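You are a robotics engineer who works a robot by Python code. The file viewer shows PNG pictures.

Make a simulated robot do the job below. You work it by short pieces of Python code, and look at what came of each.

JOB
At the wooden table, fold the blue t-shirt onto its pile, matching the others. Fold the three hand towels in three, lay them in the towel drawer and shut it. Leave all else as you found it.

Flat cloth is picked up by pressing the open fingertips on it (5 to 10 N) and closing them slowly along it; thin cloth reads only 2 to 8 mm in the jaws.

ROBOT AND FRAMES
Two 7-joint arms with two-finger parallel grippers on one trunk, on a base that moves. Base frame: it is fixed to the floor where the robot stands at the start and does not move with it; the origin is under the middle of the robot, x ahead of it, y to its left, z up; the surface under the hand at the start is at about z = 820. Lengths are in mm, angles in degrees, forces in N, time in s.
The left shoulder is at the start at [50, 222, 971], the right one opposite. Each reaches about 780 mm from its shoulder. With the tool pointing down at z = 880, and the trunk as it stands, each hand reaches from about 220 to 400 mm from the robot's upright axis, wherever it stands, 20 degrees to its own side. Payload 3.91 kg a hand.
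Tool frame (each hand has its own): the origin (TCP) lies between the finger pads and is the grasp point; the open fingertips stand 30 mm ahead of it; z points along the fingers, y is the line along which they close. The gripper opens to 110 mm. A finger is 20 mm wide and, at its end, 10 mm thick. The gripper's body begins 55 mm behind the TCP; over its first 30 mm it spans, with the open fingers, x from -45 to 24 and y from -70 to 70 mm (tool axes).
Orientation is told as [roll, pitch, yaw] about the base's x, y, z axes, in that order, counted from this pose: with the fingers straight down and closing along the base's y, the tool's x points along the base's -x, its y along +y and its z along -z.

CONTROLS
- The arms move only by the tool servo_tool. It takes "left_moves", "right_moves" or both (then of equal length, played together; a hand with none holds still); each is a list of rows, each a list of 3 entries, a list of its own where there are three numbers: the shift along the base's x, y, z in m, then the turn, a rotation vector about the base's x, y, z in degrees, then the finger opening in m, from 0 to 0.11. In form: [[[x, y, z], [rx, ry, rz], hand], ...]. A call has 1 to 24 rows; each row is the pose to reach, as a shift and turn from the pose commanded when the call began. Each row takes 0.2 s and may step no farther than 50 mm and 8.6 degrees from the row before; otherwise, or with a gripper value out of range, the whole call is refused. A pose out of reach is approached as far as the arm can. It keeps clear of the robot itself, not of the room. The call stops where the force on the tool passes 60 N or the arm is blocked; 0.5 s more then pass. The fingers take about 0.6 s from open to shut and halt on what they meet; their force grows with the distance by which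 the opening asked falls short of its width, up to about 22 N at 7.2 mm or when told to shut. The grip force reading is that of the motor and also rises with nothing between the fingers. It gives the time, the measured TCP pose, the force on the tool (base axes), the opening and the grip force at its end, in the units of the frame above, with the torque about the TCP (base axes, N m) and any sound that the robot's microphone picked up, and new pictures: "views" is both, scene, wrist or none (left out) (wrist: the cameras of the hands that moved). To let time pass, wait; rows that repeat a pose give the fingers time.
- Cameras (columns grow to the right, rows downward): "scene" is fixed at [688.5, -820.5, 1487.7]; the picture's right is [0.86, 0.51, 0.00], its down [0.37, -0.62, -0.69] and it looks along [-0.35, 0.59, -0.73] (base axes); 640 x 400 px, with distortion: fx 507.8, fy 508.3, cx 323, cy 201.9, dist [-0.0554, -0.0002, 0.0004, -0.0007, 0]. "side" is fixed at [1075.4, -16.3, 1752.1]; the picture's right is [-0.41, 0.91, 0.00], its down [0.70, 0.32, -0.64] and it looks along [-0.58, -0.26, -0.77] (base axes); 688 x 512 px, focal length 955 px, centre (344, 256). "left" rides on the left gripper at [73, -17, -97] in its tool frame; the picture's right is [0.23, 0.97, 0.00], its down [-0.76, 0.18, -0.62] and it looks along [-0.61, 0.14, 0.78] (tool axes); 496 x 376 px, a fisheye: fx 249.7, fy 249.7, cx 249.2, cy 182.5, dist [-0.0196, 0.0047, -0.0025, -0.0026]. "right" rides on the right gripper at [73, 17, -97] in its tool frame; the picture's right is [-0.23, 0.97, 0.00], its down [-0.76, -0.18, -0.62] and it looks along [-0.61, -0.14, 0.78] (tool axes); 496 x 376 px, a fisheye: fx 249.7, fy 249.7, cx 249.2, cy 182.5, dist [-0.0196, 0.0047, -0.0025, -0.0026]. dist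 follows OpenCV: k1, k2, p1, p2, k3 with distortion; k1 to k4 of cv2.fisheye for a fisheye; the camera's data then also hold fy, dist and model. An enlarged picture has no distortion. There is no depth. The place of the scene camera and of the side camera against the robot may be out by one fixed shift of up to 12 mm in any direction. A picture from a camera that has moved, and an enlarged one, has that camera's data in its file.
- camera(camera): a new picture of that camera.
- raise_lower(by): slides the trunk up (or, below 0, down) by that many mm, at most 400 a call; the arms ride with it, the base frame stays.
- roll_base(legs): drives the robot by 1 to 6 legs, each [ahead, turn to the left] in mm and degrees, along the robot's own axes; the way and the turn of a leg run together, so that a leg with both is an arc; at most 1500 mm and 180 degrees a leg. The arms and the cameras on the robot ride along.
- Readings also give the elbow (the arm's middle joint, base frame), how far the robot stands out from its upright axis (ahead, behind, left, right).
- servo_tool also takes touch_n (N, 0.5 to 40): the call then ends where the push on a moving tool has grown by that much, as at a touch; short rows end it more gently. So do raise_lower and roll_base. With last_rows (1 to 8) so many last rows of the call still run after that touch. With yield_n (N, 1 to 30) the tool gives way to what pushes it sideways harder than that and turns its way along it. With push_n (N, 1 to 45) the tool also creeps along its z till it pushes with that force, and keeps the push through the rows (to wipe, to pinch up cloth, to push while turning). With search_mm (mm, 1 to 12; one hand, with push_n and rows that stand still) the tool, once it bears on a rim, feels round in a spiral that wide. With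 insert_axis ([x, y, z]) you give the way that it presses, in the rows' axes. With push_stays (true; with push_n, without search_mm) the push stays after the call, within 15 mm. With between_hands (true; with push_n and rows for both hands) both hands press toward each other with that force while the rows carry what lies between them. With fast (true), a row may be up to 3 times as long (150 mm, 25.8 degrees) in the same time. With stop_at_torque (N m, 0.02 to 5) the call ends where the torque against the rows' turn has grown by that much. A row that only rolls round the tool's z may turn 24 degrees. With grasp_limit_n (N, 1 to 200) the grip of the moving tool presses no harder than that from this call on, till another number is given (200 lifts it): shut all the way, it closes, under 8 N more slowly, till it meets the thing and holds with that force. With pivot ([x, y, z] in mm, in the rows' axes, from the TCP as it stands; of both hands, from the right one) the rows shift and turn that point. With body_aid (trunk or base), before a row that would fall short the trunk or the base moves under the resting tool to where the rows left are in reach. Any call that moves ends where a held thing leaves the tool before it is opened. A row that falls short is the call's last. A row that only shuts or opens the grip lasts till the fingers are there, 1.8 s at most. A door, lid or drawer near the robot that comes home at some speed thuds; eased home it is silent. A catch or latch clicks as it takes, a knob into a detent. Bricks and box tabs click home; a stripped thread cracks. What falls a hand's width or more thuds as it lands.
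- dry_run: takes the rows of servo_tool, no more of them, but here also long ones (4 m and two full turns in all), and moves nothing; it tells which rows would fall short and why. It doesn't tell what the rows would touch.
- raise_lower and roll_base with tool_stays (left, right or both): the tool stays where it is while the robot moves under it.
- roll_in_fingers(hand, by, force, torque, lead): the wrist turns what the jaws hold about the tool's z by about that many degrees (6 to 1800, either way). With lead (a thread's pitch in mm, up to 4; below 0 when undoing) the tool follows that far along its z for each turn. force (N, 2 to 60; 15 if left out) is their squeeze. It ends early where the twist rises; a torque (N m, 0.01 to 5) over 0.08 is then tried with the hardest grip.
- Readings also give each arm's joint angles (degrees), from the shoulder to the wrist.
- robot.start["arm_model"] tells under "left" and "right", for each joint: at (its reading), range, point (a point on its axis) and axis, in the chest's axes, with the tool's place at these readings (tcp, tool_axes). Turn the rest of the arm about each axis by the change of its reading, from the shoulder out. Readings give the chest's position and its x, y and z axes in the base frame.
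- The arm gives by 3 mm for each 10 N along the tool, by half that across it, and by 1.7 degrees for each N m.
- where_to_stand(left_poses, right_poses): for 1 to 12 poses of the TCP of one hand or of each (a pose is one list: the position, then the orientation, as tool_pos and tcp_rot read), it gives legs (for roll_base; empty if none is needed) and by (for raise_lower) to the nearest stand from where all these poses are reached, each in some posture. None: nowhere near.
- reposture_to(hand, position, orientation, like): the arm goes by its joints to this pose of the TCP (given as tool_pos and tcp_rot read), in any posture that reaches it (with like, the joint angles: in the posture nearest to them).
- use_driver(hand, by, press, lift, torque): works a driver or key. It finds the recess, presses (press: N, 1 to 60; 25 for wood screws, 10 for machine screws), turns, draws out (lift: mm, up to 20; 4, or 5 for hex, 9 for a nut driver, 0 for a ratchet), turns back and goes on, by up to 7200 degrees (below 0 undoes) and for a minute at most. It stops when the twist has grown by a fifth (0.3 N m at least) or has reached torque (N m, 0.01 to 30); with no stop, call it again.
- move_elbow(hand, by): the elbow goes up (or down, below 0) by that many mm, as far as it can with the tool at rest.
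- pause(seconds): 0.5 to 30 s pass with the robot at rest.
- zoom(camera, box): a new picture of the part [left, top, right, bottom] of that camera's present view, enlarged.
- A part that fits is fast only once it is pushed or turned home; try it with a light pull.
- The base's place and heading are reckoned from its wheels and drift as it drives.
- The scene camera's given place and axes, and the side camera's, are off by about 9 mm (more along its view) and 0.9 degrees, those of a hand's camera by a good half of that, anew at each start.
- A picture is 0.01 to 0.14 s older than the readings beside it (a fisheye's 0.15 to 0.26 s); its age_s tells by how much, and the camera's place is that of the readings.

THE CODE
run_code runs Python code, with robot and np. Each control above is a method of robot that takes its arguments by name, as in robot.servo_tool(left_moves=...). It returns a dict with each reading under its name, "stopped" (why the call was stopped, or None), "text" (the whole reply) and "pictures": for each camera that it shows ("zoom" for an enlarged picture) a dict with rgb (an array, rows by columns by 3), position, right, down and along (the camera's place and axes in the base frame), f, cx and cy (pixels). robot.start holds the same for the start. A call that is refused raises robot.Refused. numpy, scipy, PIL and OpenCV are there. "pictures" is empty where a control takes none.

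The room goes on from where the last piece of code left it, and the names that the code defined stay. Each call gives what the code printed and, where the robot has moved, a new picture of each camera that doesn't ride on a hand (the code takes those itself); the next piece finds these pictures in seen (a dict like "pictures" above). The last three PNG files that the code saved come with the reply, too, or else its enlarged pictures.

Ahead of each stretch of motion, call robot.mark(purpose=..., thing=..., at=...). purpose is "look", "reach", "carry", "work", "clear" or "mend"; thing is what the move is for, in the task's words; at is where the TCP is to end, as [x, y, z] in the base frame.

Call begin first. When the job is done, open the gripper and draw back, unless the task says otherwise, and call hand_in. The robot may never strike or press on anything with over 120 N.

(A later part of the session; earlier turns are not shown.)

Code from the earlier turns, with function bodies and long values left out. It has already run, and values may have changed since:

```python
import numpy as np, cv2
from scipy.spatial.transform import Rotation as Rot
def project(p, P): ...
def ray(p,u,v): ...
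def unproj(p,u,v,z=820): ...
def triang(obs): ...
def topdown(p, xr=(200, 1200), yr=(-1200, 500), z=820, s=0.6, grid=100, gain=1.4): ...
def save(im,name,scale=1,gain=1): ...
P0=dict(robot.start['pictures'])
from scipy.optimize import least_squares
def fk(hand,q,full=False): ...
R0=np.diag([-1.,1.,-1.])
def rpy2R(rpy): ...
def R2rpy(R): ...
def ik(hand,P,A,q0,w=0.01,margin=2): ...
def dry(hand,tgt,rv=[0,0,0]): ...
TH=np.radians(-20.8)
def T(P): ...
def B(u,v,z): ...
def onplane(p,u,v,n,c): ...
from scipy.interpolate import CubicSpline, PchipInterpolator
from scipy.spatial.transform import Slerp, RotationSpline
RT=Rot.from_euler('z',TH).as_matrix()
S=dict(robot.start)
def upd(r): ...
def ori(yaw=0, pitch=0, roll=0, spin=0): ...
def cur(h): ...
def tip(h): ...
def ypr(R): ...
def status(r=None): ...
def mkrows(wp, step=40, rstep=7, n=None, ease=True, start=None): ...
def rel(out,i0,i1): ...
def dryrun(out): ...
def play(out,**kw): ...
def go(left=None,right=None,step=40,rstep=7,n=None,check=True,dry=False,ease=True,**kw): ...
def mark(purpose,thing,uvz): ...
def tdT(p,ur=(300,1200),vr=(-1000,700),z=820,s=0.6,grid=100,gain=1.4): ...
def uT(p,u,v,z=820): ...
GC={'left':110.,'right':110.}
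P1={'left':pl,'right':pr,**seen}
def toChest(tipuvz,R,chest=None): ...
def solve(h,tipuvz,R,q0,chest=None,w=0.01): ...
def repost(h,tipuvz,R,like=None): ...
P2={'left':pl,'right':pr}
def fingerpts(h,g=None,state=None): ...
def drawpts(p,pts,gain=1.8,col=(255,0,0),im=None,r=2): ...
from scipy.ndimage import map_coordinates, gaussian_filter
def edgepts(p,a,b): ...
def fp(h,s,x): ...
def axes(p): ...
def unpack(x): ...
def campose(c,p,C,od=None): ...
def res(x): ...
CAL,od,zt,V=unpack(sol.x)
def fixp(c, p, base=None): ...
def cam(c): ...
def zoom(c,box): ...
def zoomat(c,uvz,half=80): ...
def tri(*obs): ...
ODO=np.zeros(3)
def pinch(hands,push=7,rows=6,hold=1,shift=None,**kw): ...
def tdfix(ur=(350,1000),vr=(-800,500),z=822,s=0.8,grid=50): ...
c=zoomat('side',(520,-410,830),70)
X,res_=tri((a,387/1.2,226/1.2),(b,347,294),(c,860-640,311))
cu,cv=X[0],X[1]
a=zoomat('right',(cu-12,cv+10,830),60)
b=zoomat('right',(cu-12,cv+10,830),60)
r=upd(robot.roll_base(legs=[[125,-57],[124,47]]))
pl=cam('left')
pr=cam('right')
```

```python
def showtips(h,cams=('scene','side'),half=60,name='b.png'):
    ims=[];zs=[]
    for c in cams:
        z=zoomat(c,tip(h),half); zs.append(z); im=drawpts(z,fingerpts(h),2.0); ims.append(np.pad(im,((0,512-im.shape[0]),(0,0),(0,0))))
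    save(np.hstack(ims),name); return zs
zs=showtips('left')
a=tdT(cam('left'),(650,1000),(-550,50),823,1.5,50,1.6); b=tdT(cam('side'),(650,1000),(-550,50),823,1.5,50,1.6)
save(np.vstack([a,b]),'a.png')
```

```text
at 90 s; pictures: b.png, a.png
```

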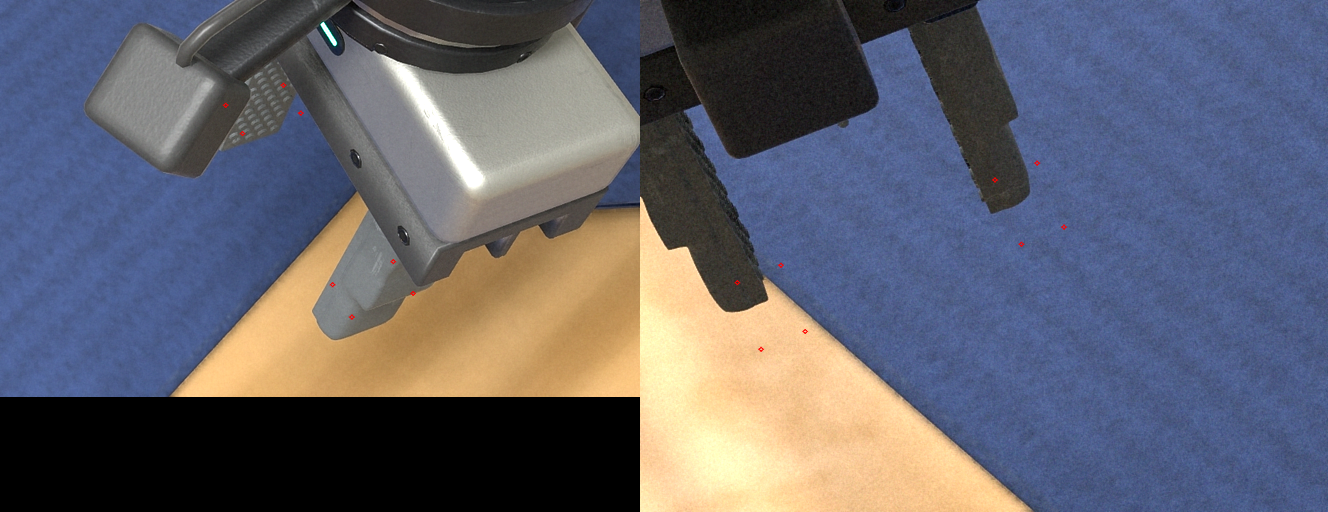

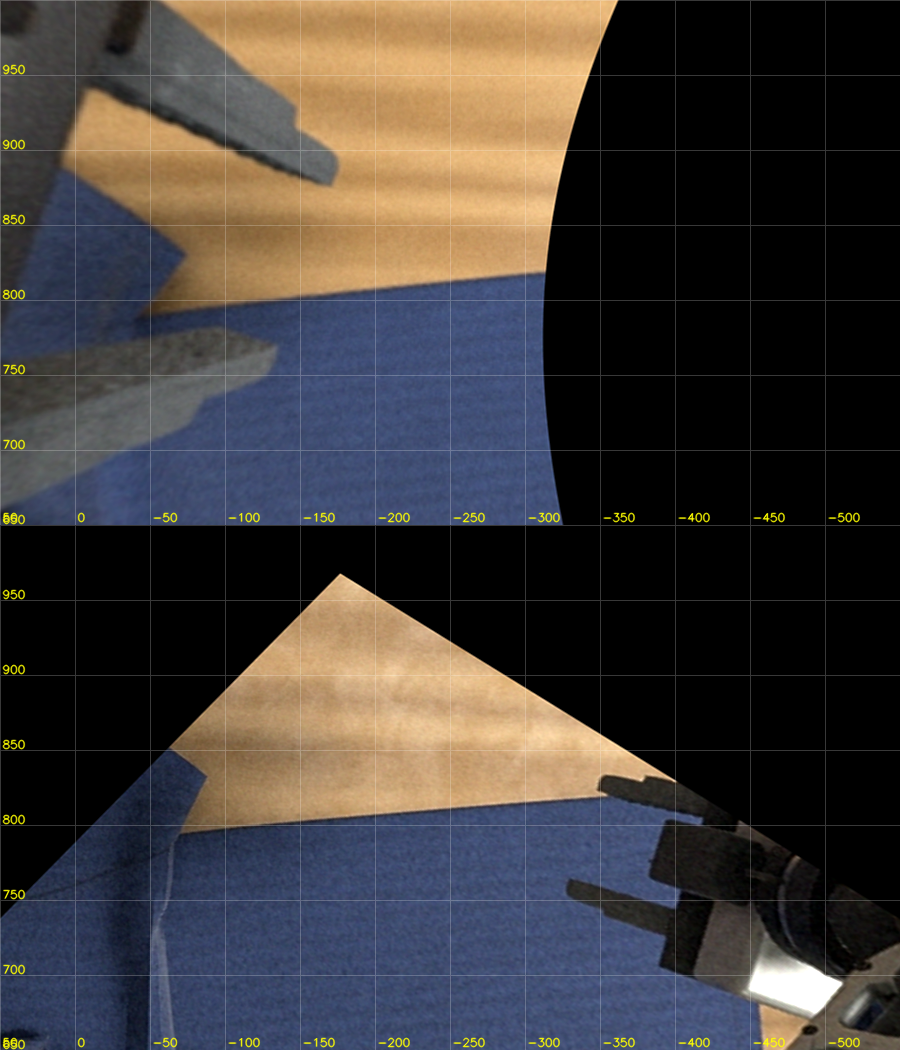

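```python
lib5=r'''
# everything in the table frame (u away from the front edge, v to the left). told base frame -> table: RW@p+TW
RW0=RT.T.copy()
def setodo(o):
    global ODO,RW,TW
    ODO=np.array(o,float); RW=Rot.from_euler('z',ODO[2],degrees=True).as_matrix()@RW0; TW=np.array([ODO[0],ODO[1],0.])
def T(P): return RW@np.asarray(P,float)+TW
def TV(P): return RW@np.asarray(P,float)
def B(u,v,z): return RW.T@(np.array([u,v,z],float)-TW)
def BV(d): return RW.T@np.asarray(d,float)
def ori(yaw=0,pitch=0,roll=0,spin=0):
    return Rot.from_euler('ZYX',[yaw,pitch,roll],degrees=True).as_matrix()@R0@Rot.from_euler('z',spin,degrees=True).as_matrix()
def axR(z,y):
    z=np.array(z,float); z/=np.linalg.norm(z); y=np.array(y,float); y-=z*(y@z); y/=np.linalg.norm(y); return np.array([np.cross(y,z),y,z]).T
def cur(h): return T(S[h+'_tool_pos']), RW@rpy2R(S[h+'_tcp_rot'])
def tip(h):
    p,R=cur(h); return p+30*R[:,2]
def ypr(R): return Rot.from_matrix(R@R0).as_euler('ZYX',degrees=True)
def base():
    b=S['robot x, y, heading']; p=T([b[0],b[1],0]); return np.array([p[0],p[1],(b[2]-np.degrees(TH)+ODO[2]+180)%360-180])
def status(r=None):
    if r is not None and r.get('stopped'): print('STOPPED:',r['stopped'])
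    if r is not None:
        for k in r:
            if 'short' in k or 'sound' in k or 'heard' in k: print(k,r[k])
    for h in('left','right'):
        print(h,'tip',tip(h),'ypr',ypr(cur(h)[1]),'F',TV(S[h+'_wrist_force']),'open',S[h+'_opening'],'gf',S[h+'_grip_force'],'q',np.array(S[h+'_joint angles']).round().astype(int),'elb',T(S[h+'_elbow']).round())
    print('t',S['t'],'base',base(),'chest z',S['chest position'][2])
def mkrows(wp,step=40,rstep=7,n=None,ease=True,start=None):
    data={}; K=len(next(iter(wp.values())))
    for h,w in wp.items():
        p,R=cur(h) if start is None or h not in start else start[h]
        Ps=[p+30*R[:,2]]; Rs=[R]; Gs=[GC[h]]
        for (q,r,g) in w:
            Ps.append(Ps[-1] if q is None else np.array(q,float)); Rs.append(Rs[-1] if r is None else r); Gs.append(Gs[-1] if g is None else g)
        data[h]=(np.array(Ps),Rot.from_matrix(np.array(Rs)),np.array(Gs,float))
    seg=np.zeros(K)
    for h,(Ps,Rs,Gs) in data.items():
        for i in range(K):
            seg[i]=max(seg[i],np.linalg.norm(Ps[i+1]-Ps[i])/step,np.degrees((Rs[i+1]*Rs[i].inv()).magnitude())/rstep,abs(Gs[i+1]-Gs[i])/40,0.3)
    t=np.concatenate([[0],np.cumsum(seg)])
    N=n or max(1,int(np.ceil(t[-1]+(1 if ease else 0))))
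    while True:
        if ease and N>=4:
            w=np.ones(N); w[0]=0.55; w[-1]=0.45; s=np.cumsum(w)/w.sum()*t[-1]
        else: s=np.arange(1,N+1)/N*t[-1]
        s=np.minimum(s,t[-1]); out={}; ok=True
        for h,(Ps,Rs,Gs) in data.items():
            P=PchipInterpolator(t,Ps,axis=0)(s); Rr=Slerp(t,Rs)(s).as_matrix(); G=np.interp(s,t,Gs)
            tcp=P-30*Rr[:,:,2]; out[h]=(tcp,Rr,G)
            allp=np.vstack([Ps[0]-30*Rs[0].as_matrix()[:,2],tcp]); allr=Rot.from_matrix(np.concatenate([Rs[0].as_matrix()[None],Rr]))
            if np.linalg.norm(np.diff(allp,axis=0),axis=1).max()>48 or np.degrees((allr[1:]*allr[:-1].inv()).magnitude()).max()>8.3: ok=False
        if ok: return out
        N+=1
def rel(out,i0,i1):
    kw={}
    for h,(tcp,Rr,G) in out.items():
        p,R=cur(h)
        kw[h+'_moves']=[[[float(x) for x in BV(tcp[i]-p)/1000],[float(x) for x in BV(Rot.from_matrix(Rr[i]@R.T).as_rotvec(degrees=True))],float(np.clip(G[i],0,110))/1000] for i in range(i0,i1)]
    return kw
def pinch(hands,push=7,rows=6,hold=1,shift=None,**kw):
    k={}
    for h in hands:
        g=GC[h]; gs=[g]*hold+list(np.linspace(g,0,rows+1)[1:])+[0]
        d=np.zeros(3) if shift is None or h not in shift else BV(shift[h])/1000
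        k[h+'_moves']=[[[float(c) for c in d*(1-x/g)],[0,0,0],float(x)/1000] for x in gs]; GC[h]=0.
    return upd(robot.servo_tool(push_n=push,**k,**kw))
def repost(h,tipuvz,R,like=None):
    kw=dict(hand=h,position=[float(x) for x in B(*(np.array(tipuvz)-30*R[:,2]))],orientation=[float(x) for x in R2rpy(RW.T@R)])
    if like is not None: kw['like']=[float(x) for x in like]
    return upd(robot.reposture_to(**kw))
def chestpose(stand=None):
    if stand is None: return T(S['chest position']),RW@np.array(S['chest axes']).T
    return np.array([stand[0],stand[1],stand[3]],float),Rot.from_euler('z',stand[2],degrees=True).as_matrix()
def solve(h,tipuvz,R,q0=None,stand=None,w=0.01):
    c,A=chestpose(stand); q0=S[h+'_joint angles'] if q0 is None else q0
    q,ep,er=ik(h,A.T@(np.array(tipuvz)-30*R[:,2]-c),A.T@R,np.array(q0,float),w); pts=fk(h,q,True)[2]
    return q,round(ep,1),round(er,1),A@pts[3]+c
def fixp(c,p,base=None):
    b=p if base is None else base
    A=axes(b); o=np.array(b['position'],float)+A@CAL[c][:3]; M=A@Rot.from_rotvec(np.radians(CAL[c][3:])).as_matrix()@np.linalg.inv(A)
    q=dict(p); fixed=c in('scene','side')
    q['position']=RW0@o if fixed else T(o)
    for k in('right','down','along'): q[k]=(RW0 if fixed else RW)@M@np.array(p[k],float)
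    q['cam']=c
    return q
def zoomat(c,uvz,half=80):
    b=cam(c); X=np.array(uvz,float); u,v,ok=project(b,X); d=np.linalg.norm(X-b['position']); h=half*b['f']/d; H,W=b['rgb'].shape[:2]
    hx=h*(1 if c in('left','right') else W/H); hy=h
    u=np.clip(u,min(hx,W/2),W-min(hx,W/2)); v=np.clip(v,min(hy,H/2),H-min(hy,H/2))
    return zoom(c,[max(0,u-hx),max(0,v-hy),min(W,u+hx),min(H,v+hy)])
def tri(*obs):
    X,r=triang(obs); return X,np.round(r,1)
def tdT(p,ur=(300,1200),vr=(-1000,700),z=822,s=0.6,grid=100,gain=1.4): return topdown(p,ur,vr,z,s,grid,gain)
def uT(p,u,v,z=822): return unproj(p,u,v,z)
def fingerpts(h,g=None):
    p,R=cur(h); g=S[h+'_opening'] if g is None else g
    return [p+R@np.array([x,s*(g/2+t),30]) for s in(-1,1) for x,t in((-10,0),(10,0),(10,10),(-10,10))]
def hs(*ims):
    H=max(i.shape[0] for i in ims); return np.hstack([np.pad(i,((0,H-i.shape[0]),(0,0),(0,0))) for i in ims])
def vs(*ims):
    W=max(i.shape[1] for i in ims); return np.vstack([np.pad(i,((0,0),(0,W-i.shape[1]),(0,0))) for i in ims])
def br(p,g=2.0): return np.clip(p['rgb'].astype(float)*g,0,255).astype(np.uint8)
def woodmask(rgb):
    f=rgb.astype(float)+1; r,g,b=f[...,0],f[...,1],f[...,2]
    return (r/g>1.2)&(r/g<1.62)&(g/b>1.25)&(g/b<2.1)&(r>60)
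def woodtex(p,ur=(380,1200),vr=(-900,700),s=0.5,z=821):
    im=topdown(p,ur,vr,z,s,0,1.0); m=cv2.erode(woodmask(cv2.GaussianBlur(im,(0,0),1)).astype(np.uint8),np.ones((7,7),np.uint8)).astype(float)
    l=np.log(im[...,0].astype(float)+im[...,1]+2)
    bl=lambda a,sg: cv2.GaussianBlur(a*m,(0,0),sg)/(cv2.GaussianBlur(m,(0,0),sg)+1e-6)
    return (bl(l,1.2)-bl(l,10))*m,m
'''
open('lib5.py','w').write(lib5); exec(lib5); setodo([0,0,0])
Q1={k:fixp(k,P1[k]) for k in P1}; Q2={k:fixp(k,P2[k]) for k in P2}
# fingertip fix from the fixed cameras: pad corner of the far finger
zs=showtips('left')
X,r_=tri((zs[0],312,316),(zs[1],743-640+0,240)); 
p,R=cur('left'); g=S['left_opening']
for s_ in(-1,1):
    for x in(-10,10): print(s_,x,p+R@np.array([x,s_*g/2,30]),[np.round(project(z,p+R@np.array([x,s_*g/2,30]))[:2]) for z in zs])
a=tdT(cam('right'),(350,950),(-950,-400),821,1.0,50,1.6); b=tdT(Q1['right'],(350,950),(-950,-400),821,1.0,50,1.3); c=tdT(cam('side'),(350,950),(-950,-400),821,1.0,50,1.5)
save(hs(a,b,c),'a.png')
```

```text
-1 -10 [ 852.6 -216.7  973.8] [array([393., 261.]), array([165., 331.])]
-1 10 [ 846.6 -235.7  974. ] [array([332., 284.]), array([140., 265.])]
1 -10 [ 805.1 -201.5  975.5] [array([300., 113.]), array([381., 244.])]
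1 10 [ 799.1 -220.6  975.6] [array([242., 133.]), array([354., 179.])]
at 90 s; pictures: b.png, a.png
```

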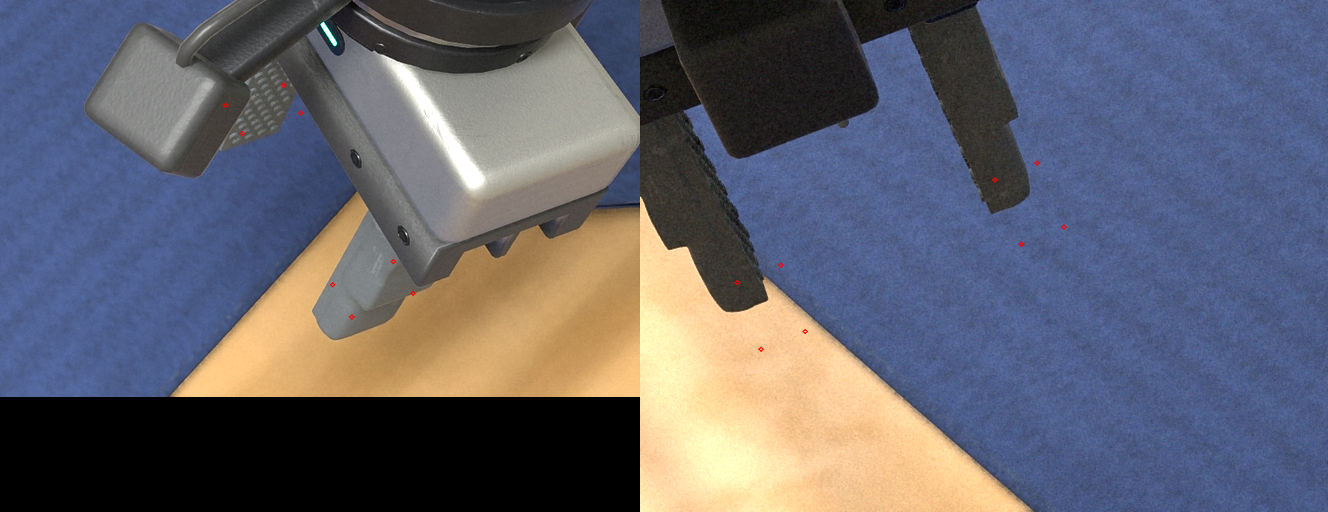

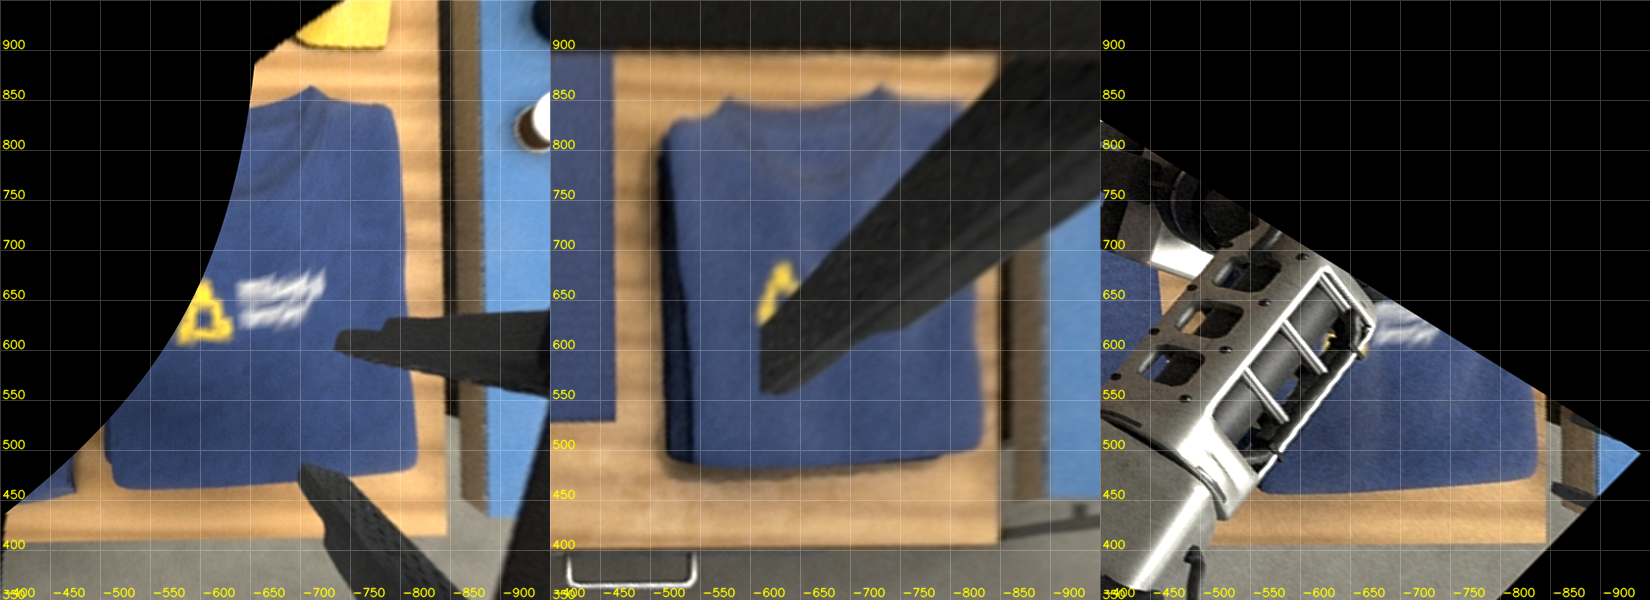

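```python
lib6=r'''
TAB=dict(front=((406,-847),(396,670)),right=((406,-847),(1165,-842)),left=((396,668),(1155,673)),back=((1165,-842),(1155,673)))
def tableedges(p,names=('front','right','left'),rng=30):
    im=gaussian_filter(p['rgb'].astype(float),(0.6,0.6,0)); d=im[...,0]-im[...,2]; sm=im.sum(-1)+1; out={}
    for nm in names:
        a,b=[np.array(q,float) for q in TAB[nm]]; L=np.linalg.norm(b-a); t=(b-a)/L; nrm=np.array([-t[1],t[0]])
        if nrm@(np.array([780,-90])-a)<0: nrm=-nrm
        pts=[]
        for s in np.arange(20,L-19,15):
            o=np.linspace(-rng,rng,101); Q=a+s*t+o[:,None]*nrm; P=np.c_[Q,np.full(len(Q),821.)]
            if np.linalg.norm(P[50]-p['position'])>(700 if p['cam'] in('left','right') else 2000): continue
            if (p['position'][:2]-a)@nrm<0: continue
            u,v,ok=project(p,P)
            if not ok.all() or u.min()<3 or v.min()<3 or u.max()>im.shape[1]-4 or v.max()>im.shape[0]-4: continue
            f=map_coordinates(d,[v,u],order=1); S_=map_coordinates(sm,[v,u],order=1); g=f/S_
            if not(np.abs(g[:8]).max()<0.07 and g[-14:].min()>0.16 and S_[:8].min()>70): continue
            mid=(np.median(f[:10])+np.median(f[-14:]))/2; c=np.where((f[:-1]<mid)&(f[1:]>=mid))[0]
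            if len(c)!=1: continue
            pts.append(Q[c[0]])
        if len(pts)>=3: out[nm]=np.array(pts)
    return out
def fitodo(tips=(),pairs=(),edges=True,apply=True):
    # tips: (fixed picture, table-frame point by the present odometry, px, py); pairs: (point seen by a hand camera, true point)
    b=base(); E=[]
    if edges:
        for c in('left','right'):
            for nm,P in tableedges(cam(c)).items(): E.append((c,nm,P))
    def mv(P,x):
        P=np.atleast_2d(np.array(P,float)); Q=P.copy(); c,s=np.cos(np.radians(x[2])),np.sin(np.radians(x[2])); d=P[:,:2]-b[:2]
        Q[:,0]=b[0]+x[0]+c*d[:,0]-s*d[:,1]; Q[:,1]=b[1]+x[1]+s*d[:,0]+c*d[:,1]; return Q
    def f(x):
        r=[x/np.array([10,10,1.5])]
        for p,X,u,v in tips: r.append(np.cross(ray(p,u,v),mv(X,x)[0]-p['position'])/1.5)
        for X,Y in pairs: r.append((mv(X,x)[0][:2]-np.array(Y)[:2])/2)
        for c,nm,P in E:
            a,bb=[np.array(q,float) for q in TAB[nm]]; t=(bb-a)/np.linalg.norm(bb-a); r.append((mv(P,x)-a)@np.array([-t[1],t[0]])/2*min(1,np.sqrt(4/len(P))))
        return np.concatenate(r)
    s=least_squares(f,np.zeros(3),loss='soft_l1'); x=s.x
    print('edges',[(c,nm,len(P)) for c,nm,P in E],'corr',np.round(x,2),'rms',round(float(np.sqrt(np.mean(s.fun**2))),2))
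    if apply:
        t=mv([TW[0],TW[1],0],x)[0]; setodo([t[0],t[1],ODO[2]+x[2]])
    return x
def fp(h,s,x):
    p,R=cur(h); return p+R@np.array([x,s*S[h+'_opening']/2,30])
'''
open('lib6.py','w').write(lib6); exec(lib6)
for nm,p in (('scene',fixp('scene',P0['scene'])),('side',fixp('side',P0['side'])),('Q1l',Q1['left']),('Q1r',Q1['right']),('Q2l',Q2['left']),('Q2r',Q2['right'])):
    for k,P in tableedges(p,('front','right','left','back')).items(): print(nm,k,len(P),P[0],P[len(P)//2],P[-1])
x=fitodo(tips=[(zs[0],fp('left',-1,10),313,316),(zs[1],fp('left',-1,-10),128,299),(zs[1],fp('left',1,-10),351,213)],pairs=[((415,-847,821),(406,-847))])
status(); zs=showtips('left')
```

```text
scene front 51 [ 405.9 -647. ] [ 401.5 -257. ] [393.2 642.9]
scene left 13 [430.9 680.2] [520.9 680.8] [610.9 683.2]
side front 61 [ 406.3 -797. ] [ 402.6 -332. ] [397.5 253. ]
Q1l front 25 [396.7 103. ] [394.1 327.9] [391.1 507.9]
edges [('right', 'front', 23)] corr [ 3.5 -0.2 -1.1] rms 0.56
left tip [ 826.9 -229.8  974.7] ypr [71.2  0.4  1.9] F [-0.2 -0.6  0.8] open 49.9 gf 0.0 q [  96   -3 -119   38  119  -79  123] elb [ 648.  -16. 1246.]
right tip [ 579.1 -666.6  975. ] ypr [-106.8    0.6   -0.1] F [-0.1 -0.6 -0.4] open 49.5 gf 0.2 q [ 81  67 -82  78  87 -88 100] elb [ 295. -618. 1204.]
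t 90.3 base [263.1 -97.6 -16.8] chest z 1221.9
at 90 s; pictures: b.png
```

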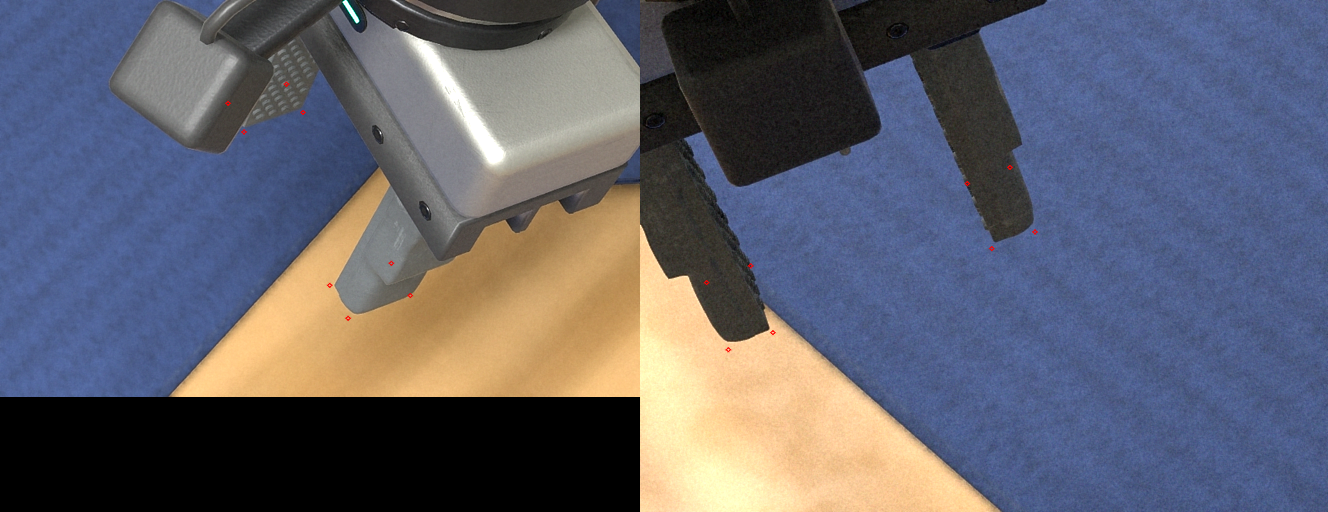

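```python
TAB=dict(front=((407.3,-847),(393,681)),right=((407,-847),(1165,-840)),left=((393,680),(1150,688)),back=((1165,-840),(1150,688)))
RLf=ori(0,1.5,0,-90); RRf=ori(4,1.5,0,90)
mark('reach','blue t-shirt, far sleeve tip and far hem corner',(809,-434,865))
r=go(left=[((906,47,970),RLf,46)],right=[((700,-520,975),ori(-6,1,0,90),46),((807,-434,970),RRf,46)]) if False else go(left=[((868,-90,973),ori(0,1,0,-82),48),((906,47,970),RLf,46)],right=[((690,-530,975),ori(-6,1,0,90),48),((807,-434,970),RRf,46)])
r=upd(robot.raise_lower(by=-132)); status(r)
a=zoomat('left',tip('left')-[0,0,10],70); b=zoomat('right',tip('right')-[0,0,10],70)
def under(h,z=822): return [np.array([q[0],q[1],z]) for q in fingerpts(h)]
save(hs(drawpts(a,under('left'),1.5),drawpts(b,under('right'),1.5)),'a.png',1.3)
```

```text
left tip [906.   46.9 838.9] ypr [89.9  0.3  1.5] F [-1.  -0.6 -0.7] open 46.8 gf 0.1 q [ 101   34 -124   54  116  -76  120] elb [ 662.  174. 1129.]
right tip [ 807.3 -434.   838.2] ypr [-85.9  -0.3  -1.5] F [-0.4 -0.   1.7] open 46.4 gf 0.1 q [ 86   8 -85  28  84 -90  89] elb [ 524. -429. 1069.]
t 94.9 base [263.1 -97.6 -16.8] chest z 1089.5
at 95 s; pictures: scene, side, a.png
```

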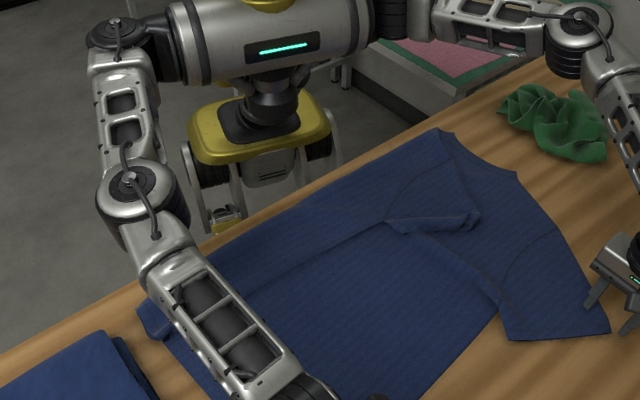

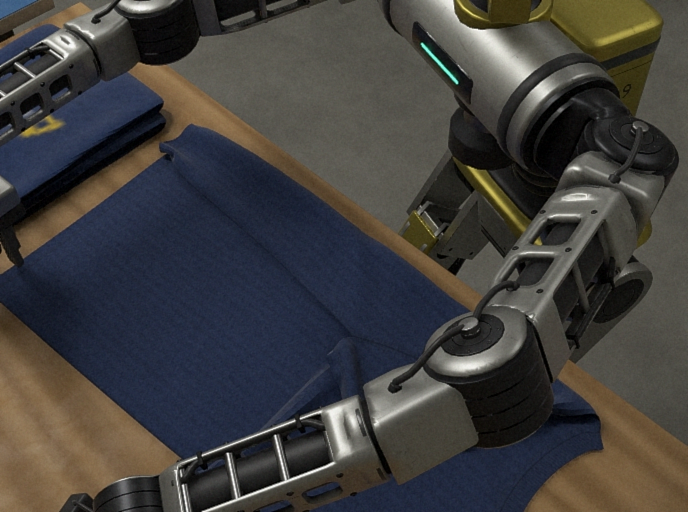

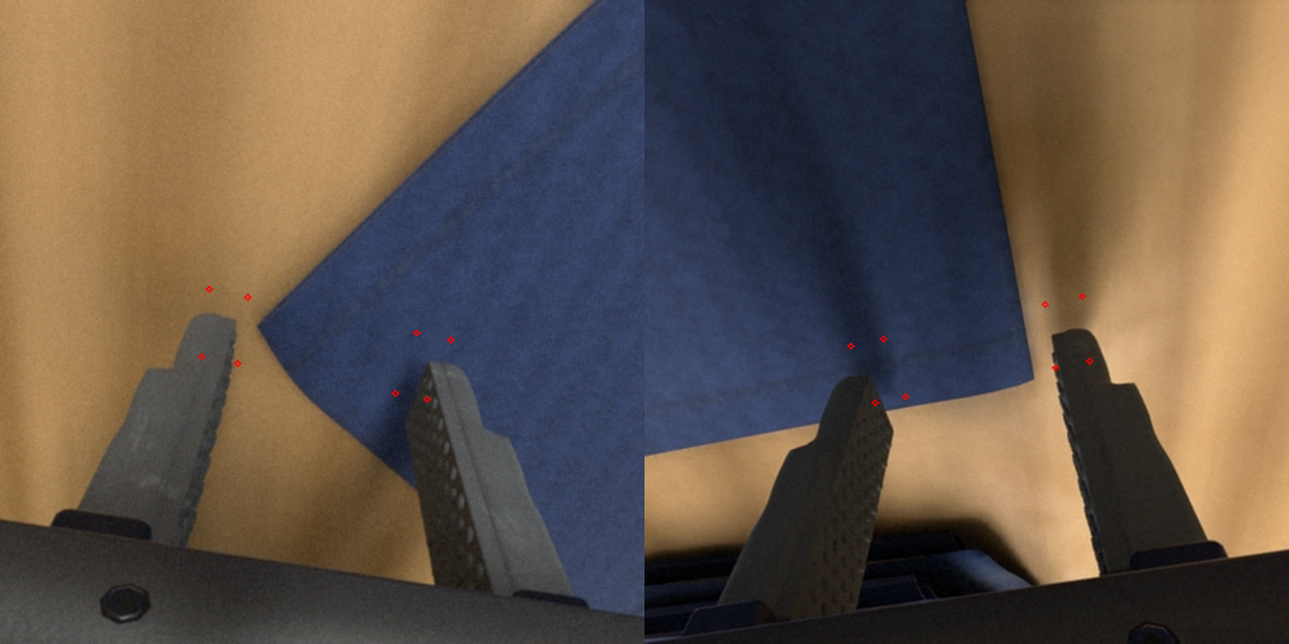

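```python
mark('work','blue t-shirt: pinch the far sleeve tip and far hem corner',(787,-435,852))
r=go(left=[((906,47,826),None,46)],right=[((807,-433,826),None,46)],step=15)
r=pinch(['left','right'],push=6,rows=7,hold=1,shift={'left':(-21,0,0),'right':(-21,-1.5,0)}); status(r)
a=zoomat('left',tip('left'),70); b=zoomat('right',tip('right'),70)
save(hs(br(a),br(b)),'a.png',1.3)
```

```text
left tip [885.   46.3 822.5] ypr [89.8 -0.1  1.3] F [ 0.5 -0.2  4.6] open 3.5 gf 22.2 q [ 102   37 -124   63  113  -72  125] elb [ 657.  191. 1129.]
right tip [ 786.5 -434.3  823.2] ypr [-85.8   0.   -1.4] F [2.1 0.6 5.8] open 2.0 gf 22.1 q [ 83  16 -84  43  83 -89  96] elb [ 505. -466. 1057.]
t 97.5 base [263.1 -97.6 -16.8] chest z 1089.5
at 98 s; pictures: scene, side, a.png
```

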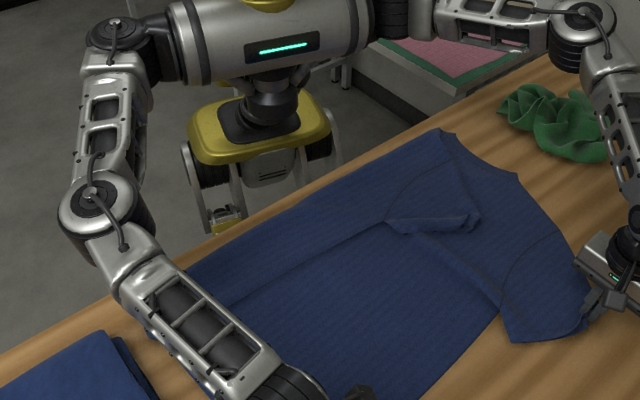

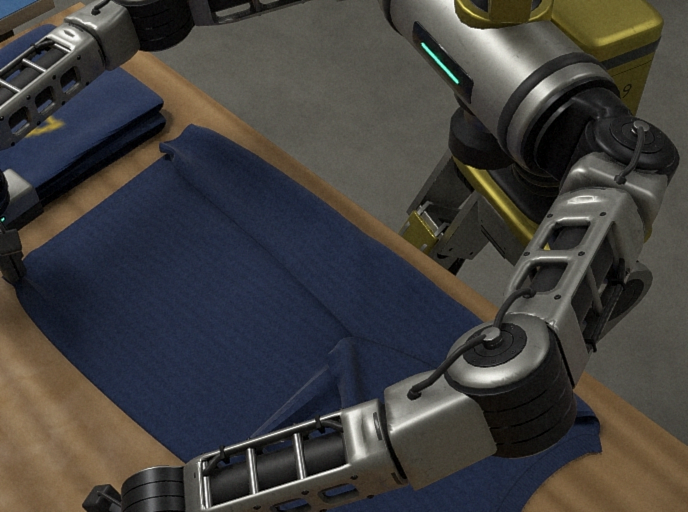

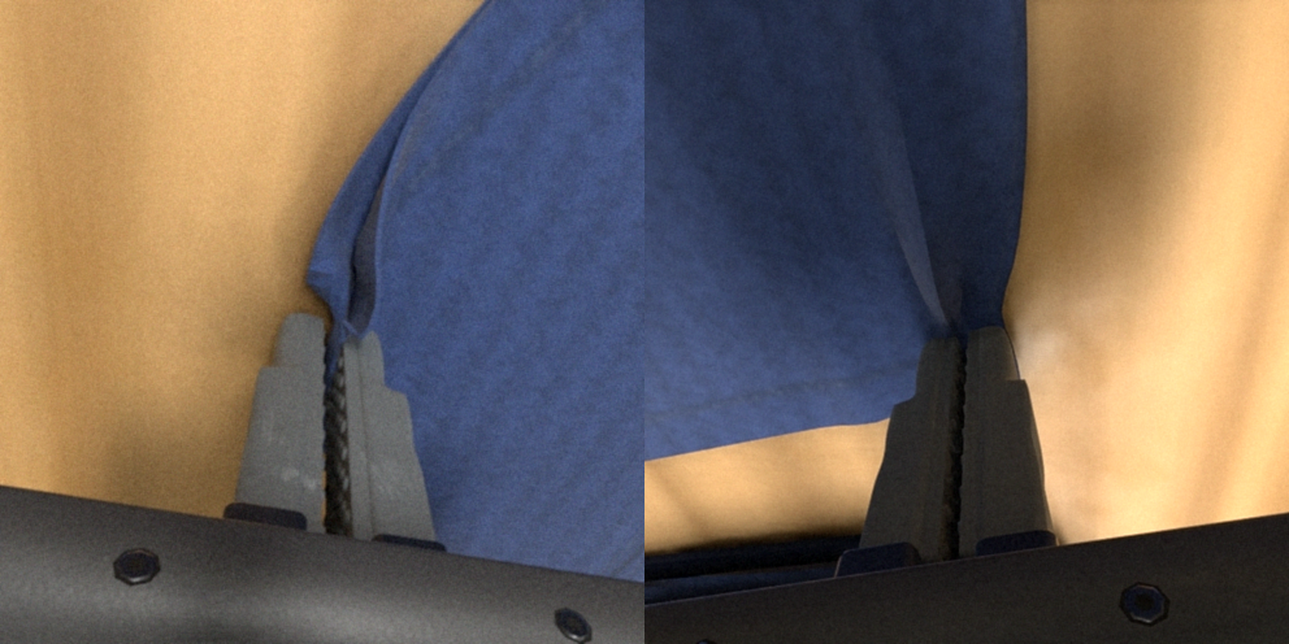

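```python
mark('work','blue t-shirt: fold the far side in',(735,40,1015))
r=go(left=[((875,46,850),None,0),((845,45,902),None,0),((795,43,958),ori(0,-3,0,-90),0),((735,40,986),ori(0,-6,0,-90),0)],
     right=[((783,-435,834),None,0),((777,-437,846),None,0),((769,-441,857),ori(4,-3,0,90),0),((758,-446,864),ori(4,-8,0,90),0)],step=25); status(r)
a=zoomat('left',tip('left'),90); b=zoomat('right',tip('right'),90)
save(hs(br(a),br(b)),'a.png',1.2)
```

```text
left tip [734.8  41.4 983.2] ypr [90.2  0.2 -5.8] F [-0.1  0.6 -1.3] open 3.5 gf 21.9 q [ 135   57 -124  112  108  -85  155] elb [ 570.  293. 1207.]
right tip [ 757.1 -446.5  861.6] ypr [-86.4  -0.2   7.9] F [-1.   0.1  1.5] open 1.6 gf 22.5 q [ 84  33 -81  72  81 -86 108] elb [ 453. -537. 1064.]
t 100.2 base [263.1 -97.6 -16.8] chest z 1089.1
at 102 s; pictures: scene, side, a.png
```

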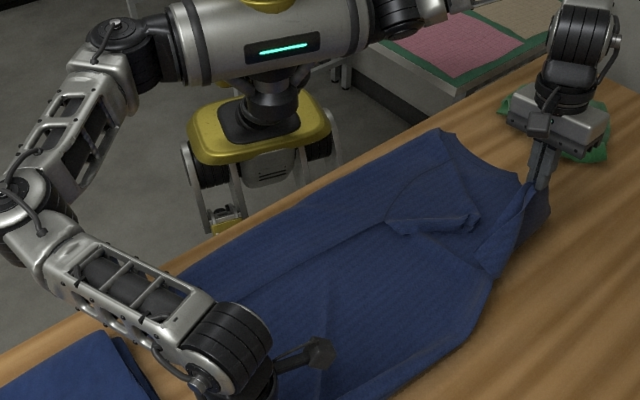

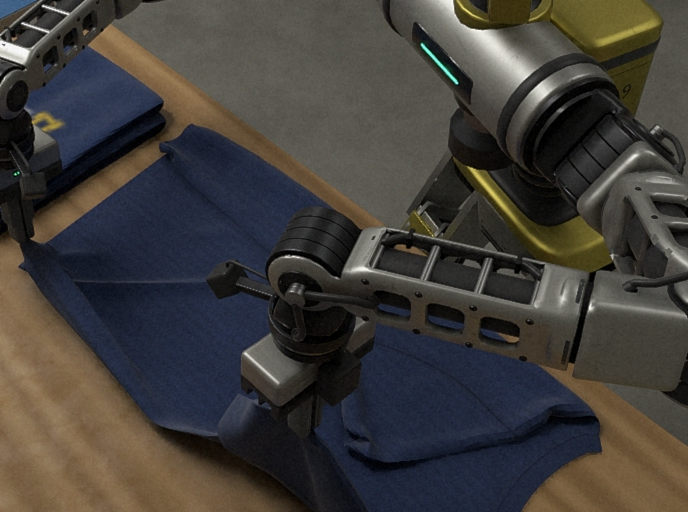

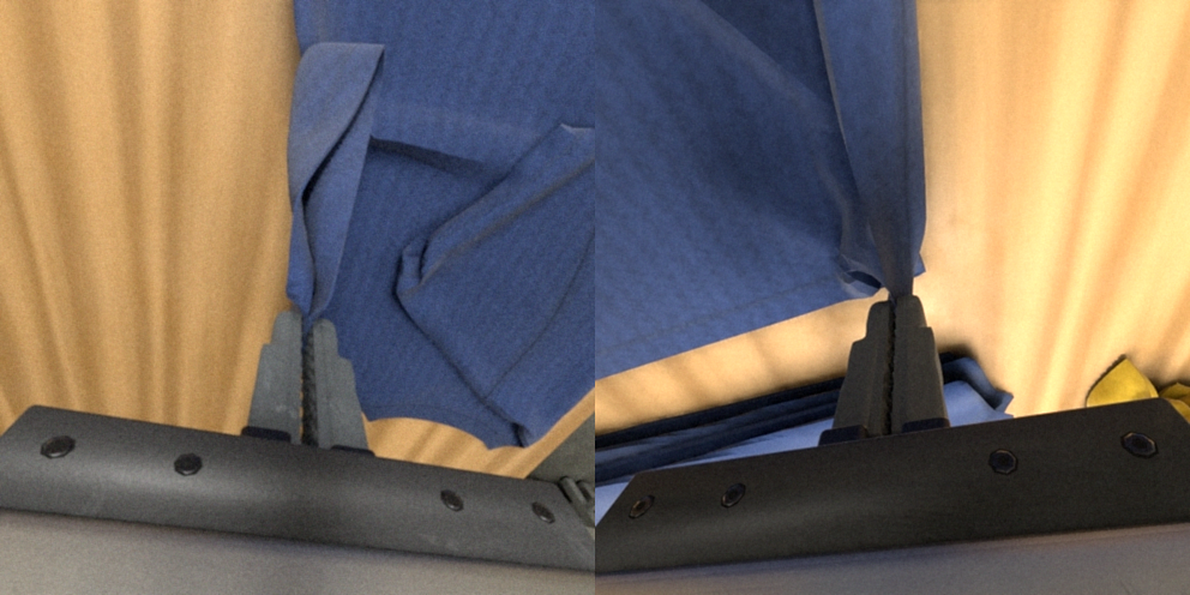

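```python
mark('work','blue t-shirt: fold the far side in',(535,47,868))
r=upd(robot.roll_base(legs=[[-70,0]])); status(r)
r=go(left=[((620,52,965),ori(0,-8,0,-82),0),((570,48,910),ori(0,-8,0,-76),0),((545,46,860),ori(0,-8,0,-72),0)],
     right=[((686,-440,860),ori(4,-12,0,90),0),((682,-447,855),ori(4,-16,0,90),0),((678,-450,848),ori(4,-20,0,90),0)],step=25); status(r)
save(tdfix((350,900)),'after.png')
a=zoomat('left',tip('left'),120); b=zoomat('right',tip('right'),100)
save(hs(br(a),br(b)),'a.png',1.2)
```

```text
left tip [671.6  59.5 982.5] ypr [90.1  0.2 -5.7] F [-0.5 -1.1 -0.9] open 3.5 gf 21.9 q [ 135   57 -124  112  108  -85  155] elb [ 509.  311. 1207.]
right tip [ 692.7 -428.   861.6] ypr [-86.5  -0.2   7.8] F [-1.4  0.4  1.4] open 1.6 gf 21.8 q [ 84  33 -81  72  81 -86 108] elb [ 389. -519. 1064.]
t 103.5 base [196.9 -74.3 -17.2] chest z 1089.1
Traceback (most recent call last):
  File "code48", line 4, in <module>
    r=go(left=[((620,52,965),ori(0,-8,0,-82),0),((570,48,910),ori(0,-8,0,-76),0),((545,46,860),ori(0,-8,0,-72),0)],
RuntimeError: left hand would fall short: row 9 (row 9: joint 4 at its end (1 is at the shoulder); short by 7.0 mm and 0.0 degrees; the last pose is in reach with the trunk moved by -50.0 mm; with body_aid the robot looks for a place from which the rows are in reach)
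at 104 s; pictures: scene, side
```

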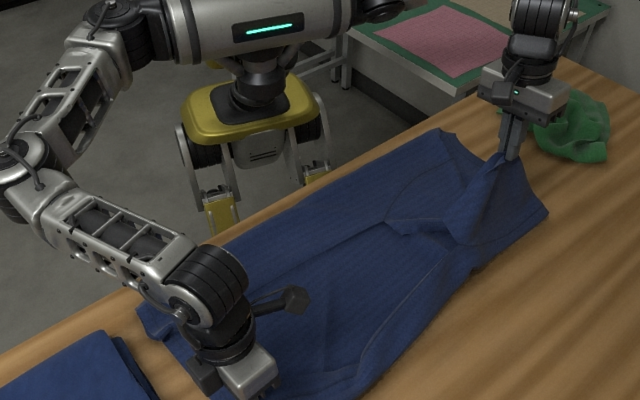

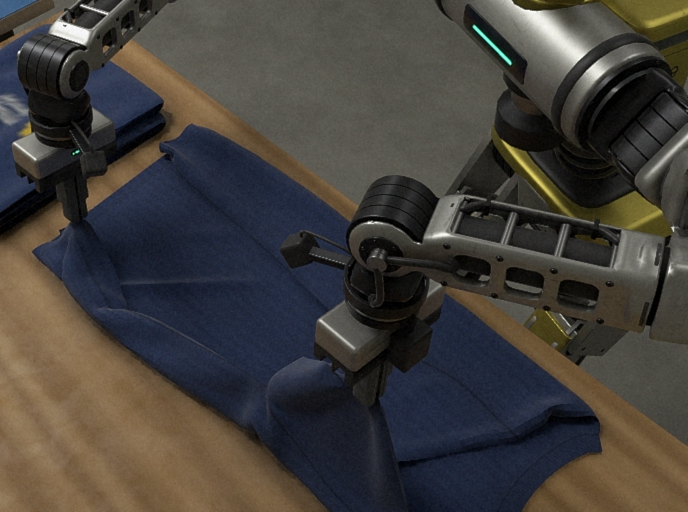

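```python
save(tdfix((350,900)),'after.png')
b=zoomat('right',tip('right')+[20,30,-20],110); c=zoomat('side',tip('right')+[20,80,-20],130)
save(hs(br(b),br(c,2.3)),'a.png',1.2)
```

```text
at 105 s; pictures: after.png, a.png
```

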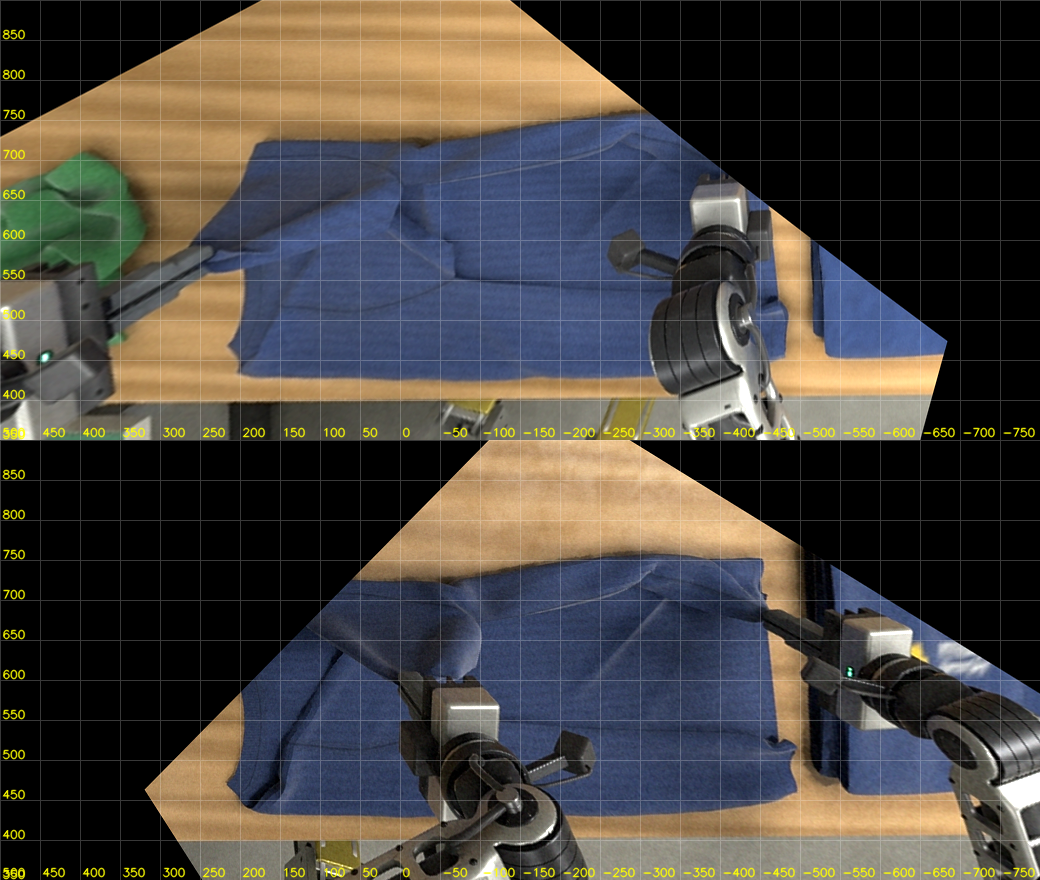

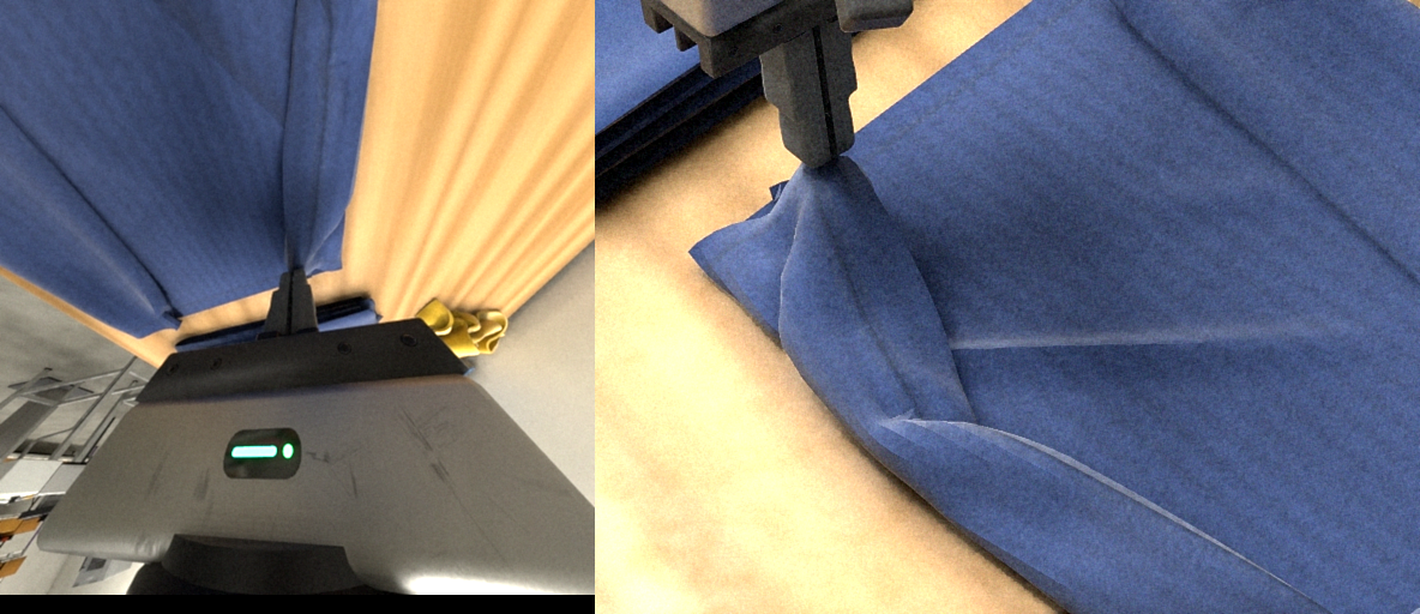

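```python
mark('work','blue t-shirt: fold the far side in',(550,64,890))
r=go(left=[((625,66,965),ori(0,-4,0,-82),0),((578,66,912),ori(0,0,0,-76),0),((550,64,860),ori(0,2,0,-72),0)],
     right=[((678,-450,864),ori(4,-12,0,90),0),((660,-462,859),ori(4,-16,0,90),0),((648,-468,848),ori(4,-20,0,90),0)],step=22); status(r)
save(tdfix((350,900)),'after.png')
a=zoomat('left',tip('left'),120); b=zoomat('right',tip('right'),100); c=zoomat('side',tip('right')+[20,80,-20],130)
save(hs(br(a),br(b),br(c,2.3)),'a.png',1)
```

```text
left tip [549.8  64.  859.9] ypr [72.1  0.6  1.8] F [-0.4 -0.1 -0.5] open 3.5 gf 22.4 q [ 119   67 -124  137   94  -77  155] elb [ 505.  341. 1143.]
right tip [ 648.1 -467.8  847.7] ypr [-86.1   0.2  19.8] F [-0.7  0.8  0.5] open 1.6 gf 23.0 q [ 77  52 -78  94  75 -73 111] elb [ 303. -574. 1048.]
t 107.7 base [196.6 -74.2 -17.2] chest z 1088.9
at 108 s; pictures: scene, side, after.png, a.png
```

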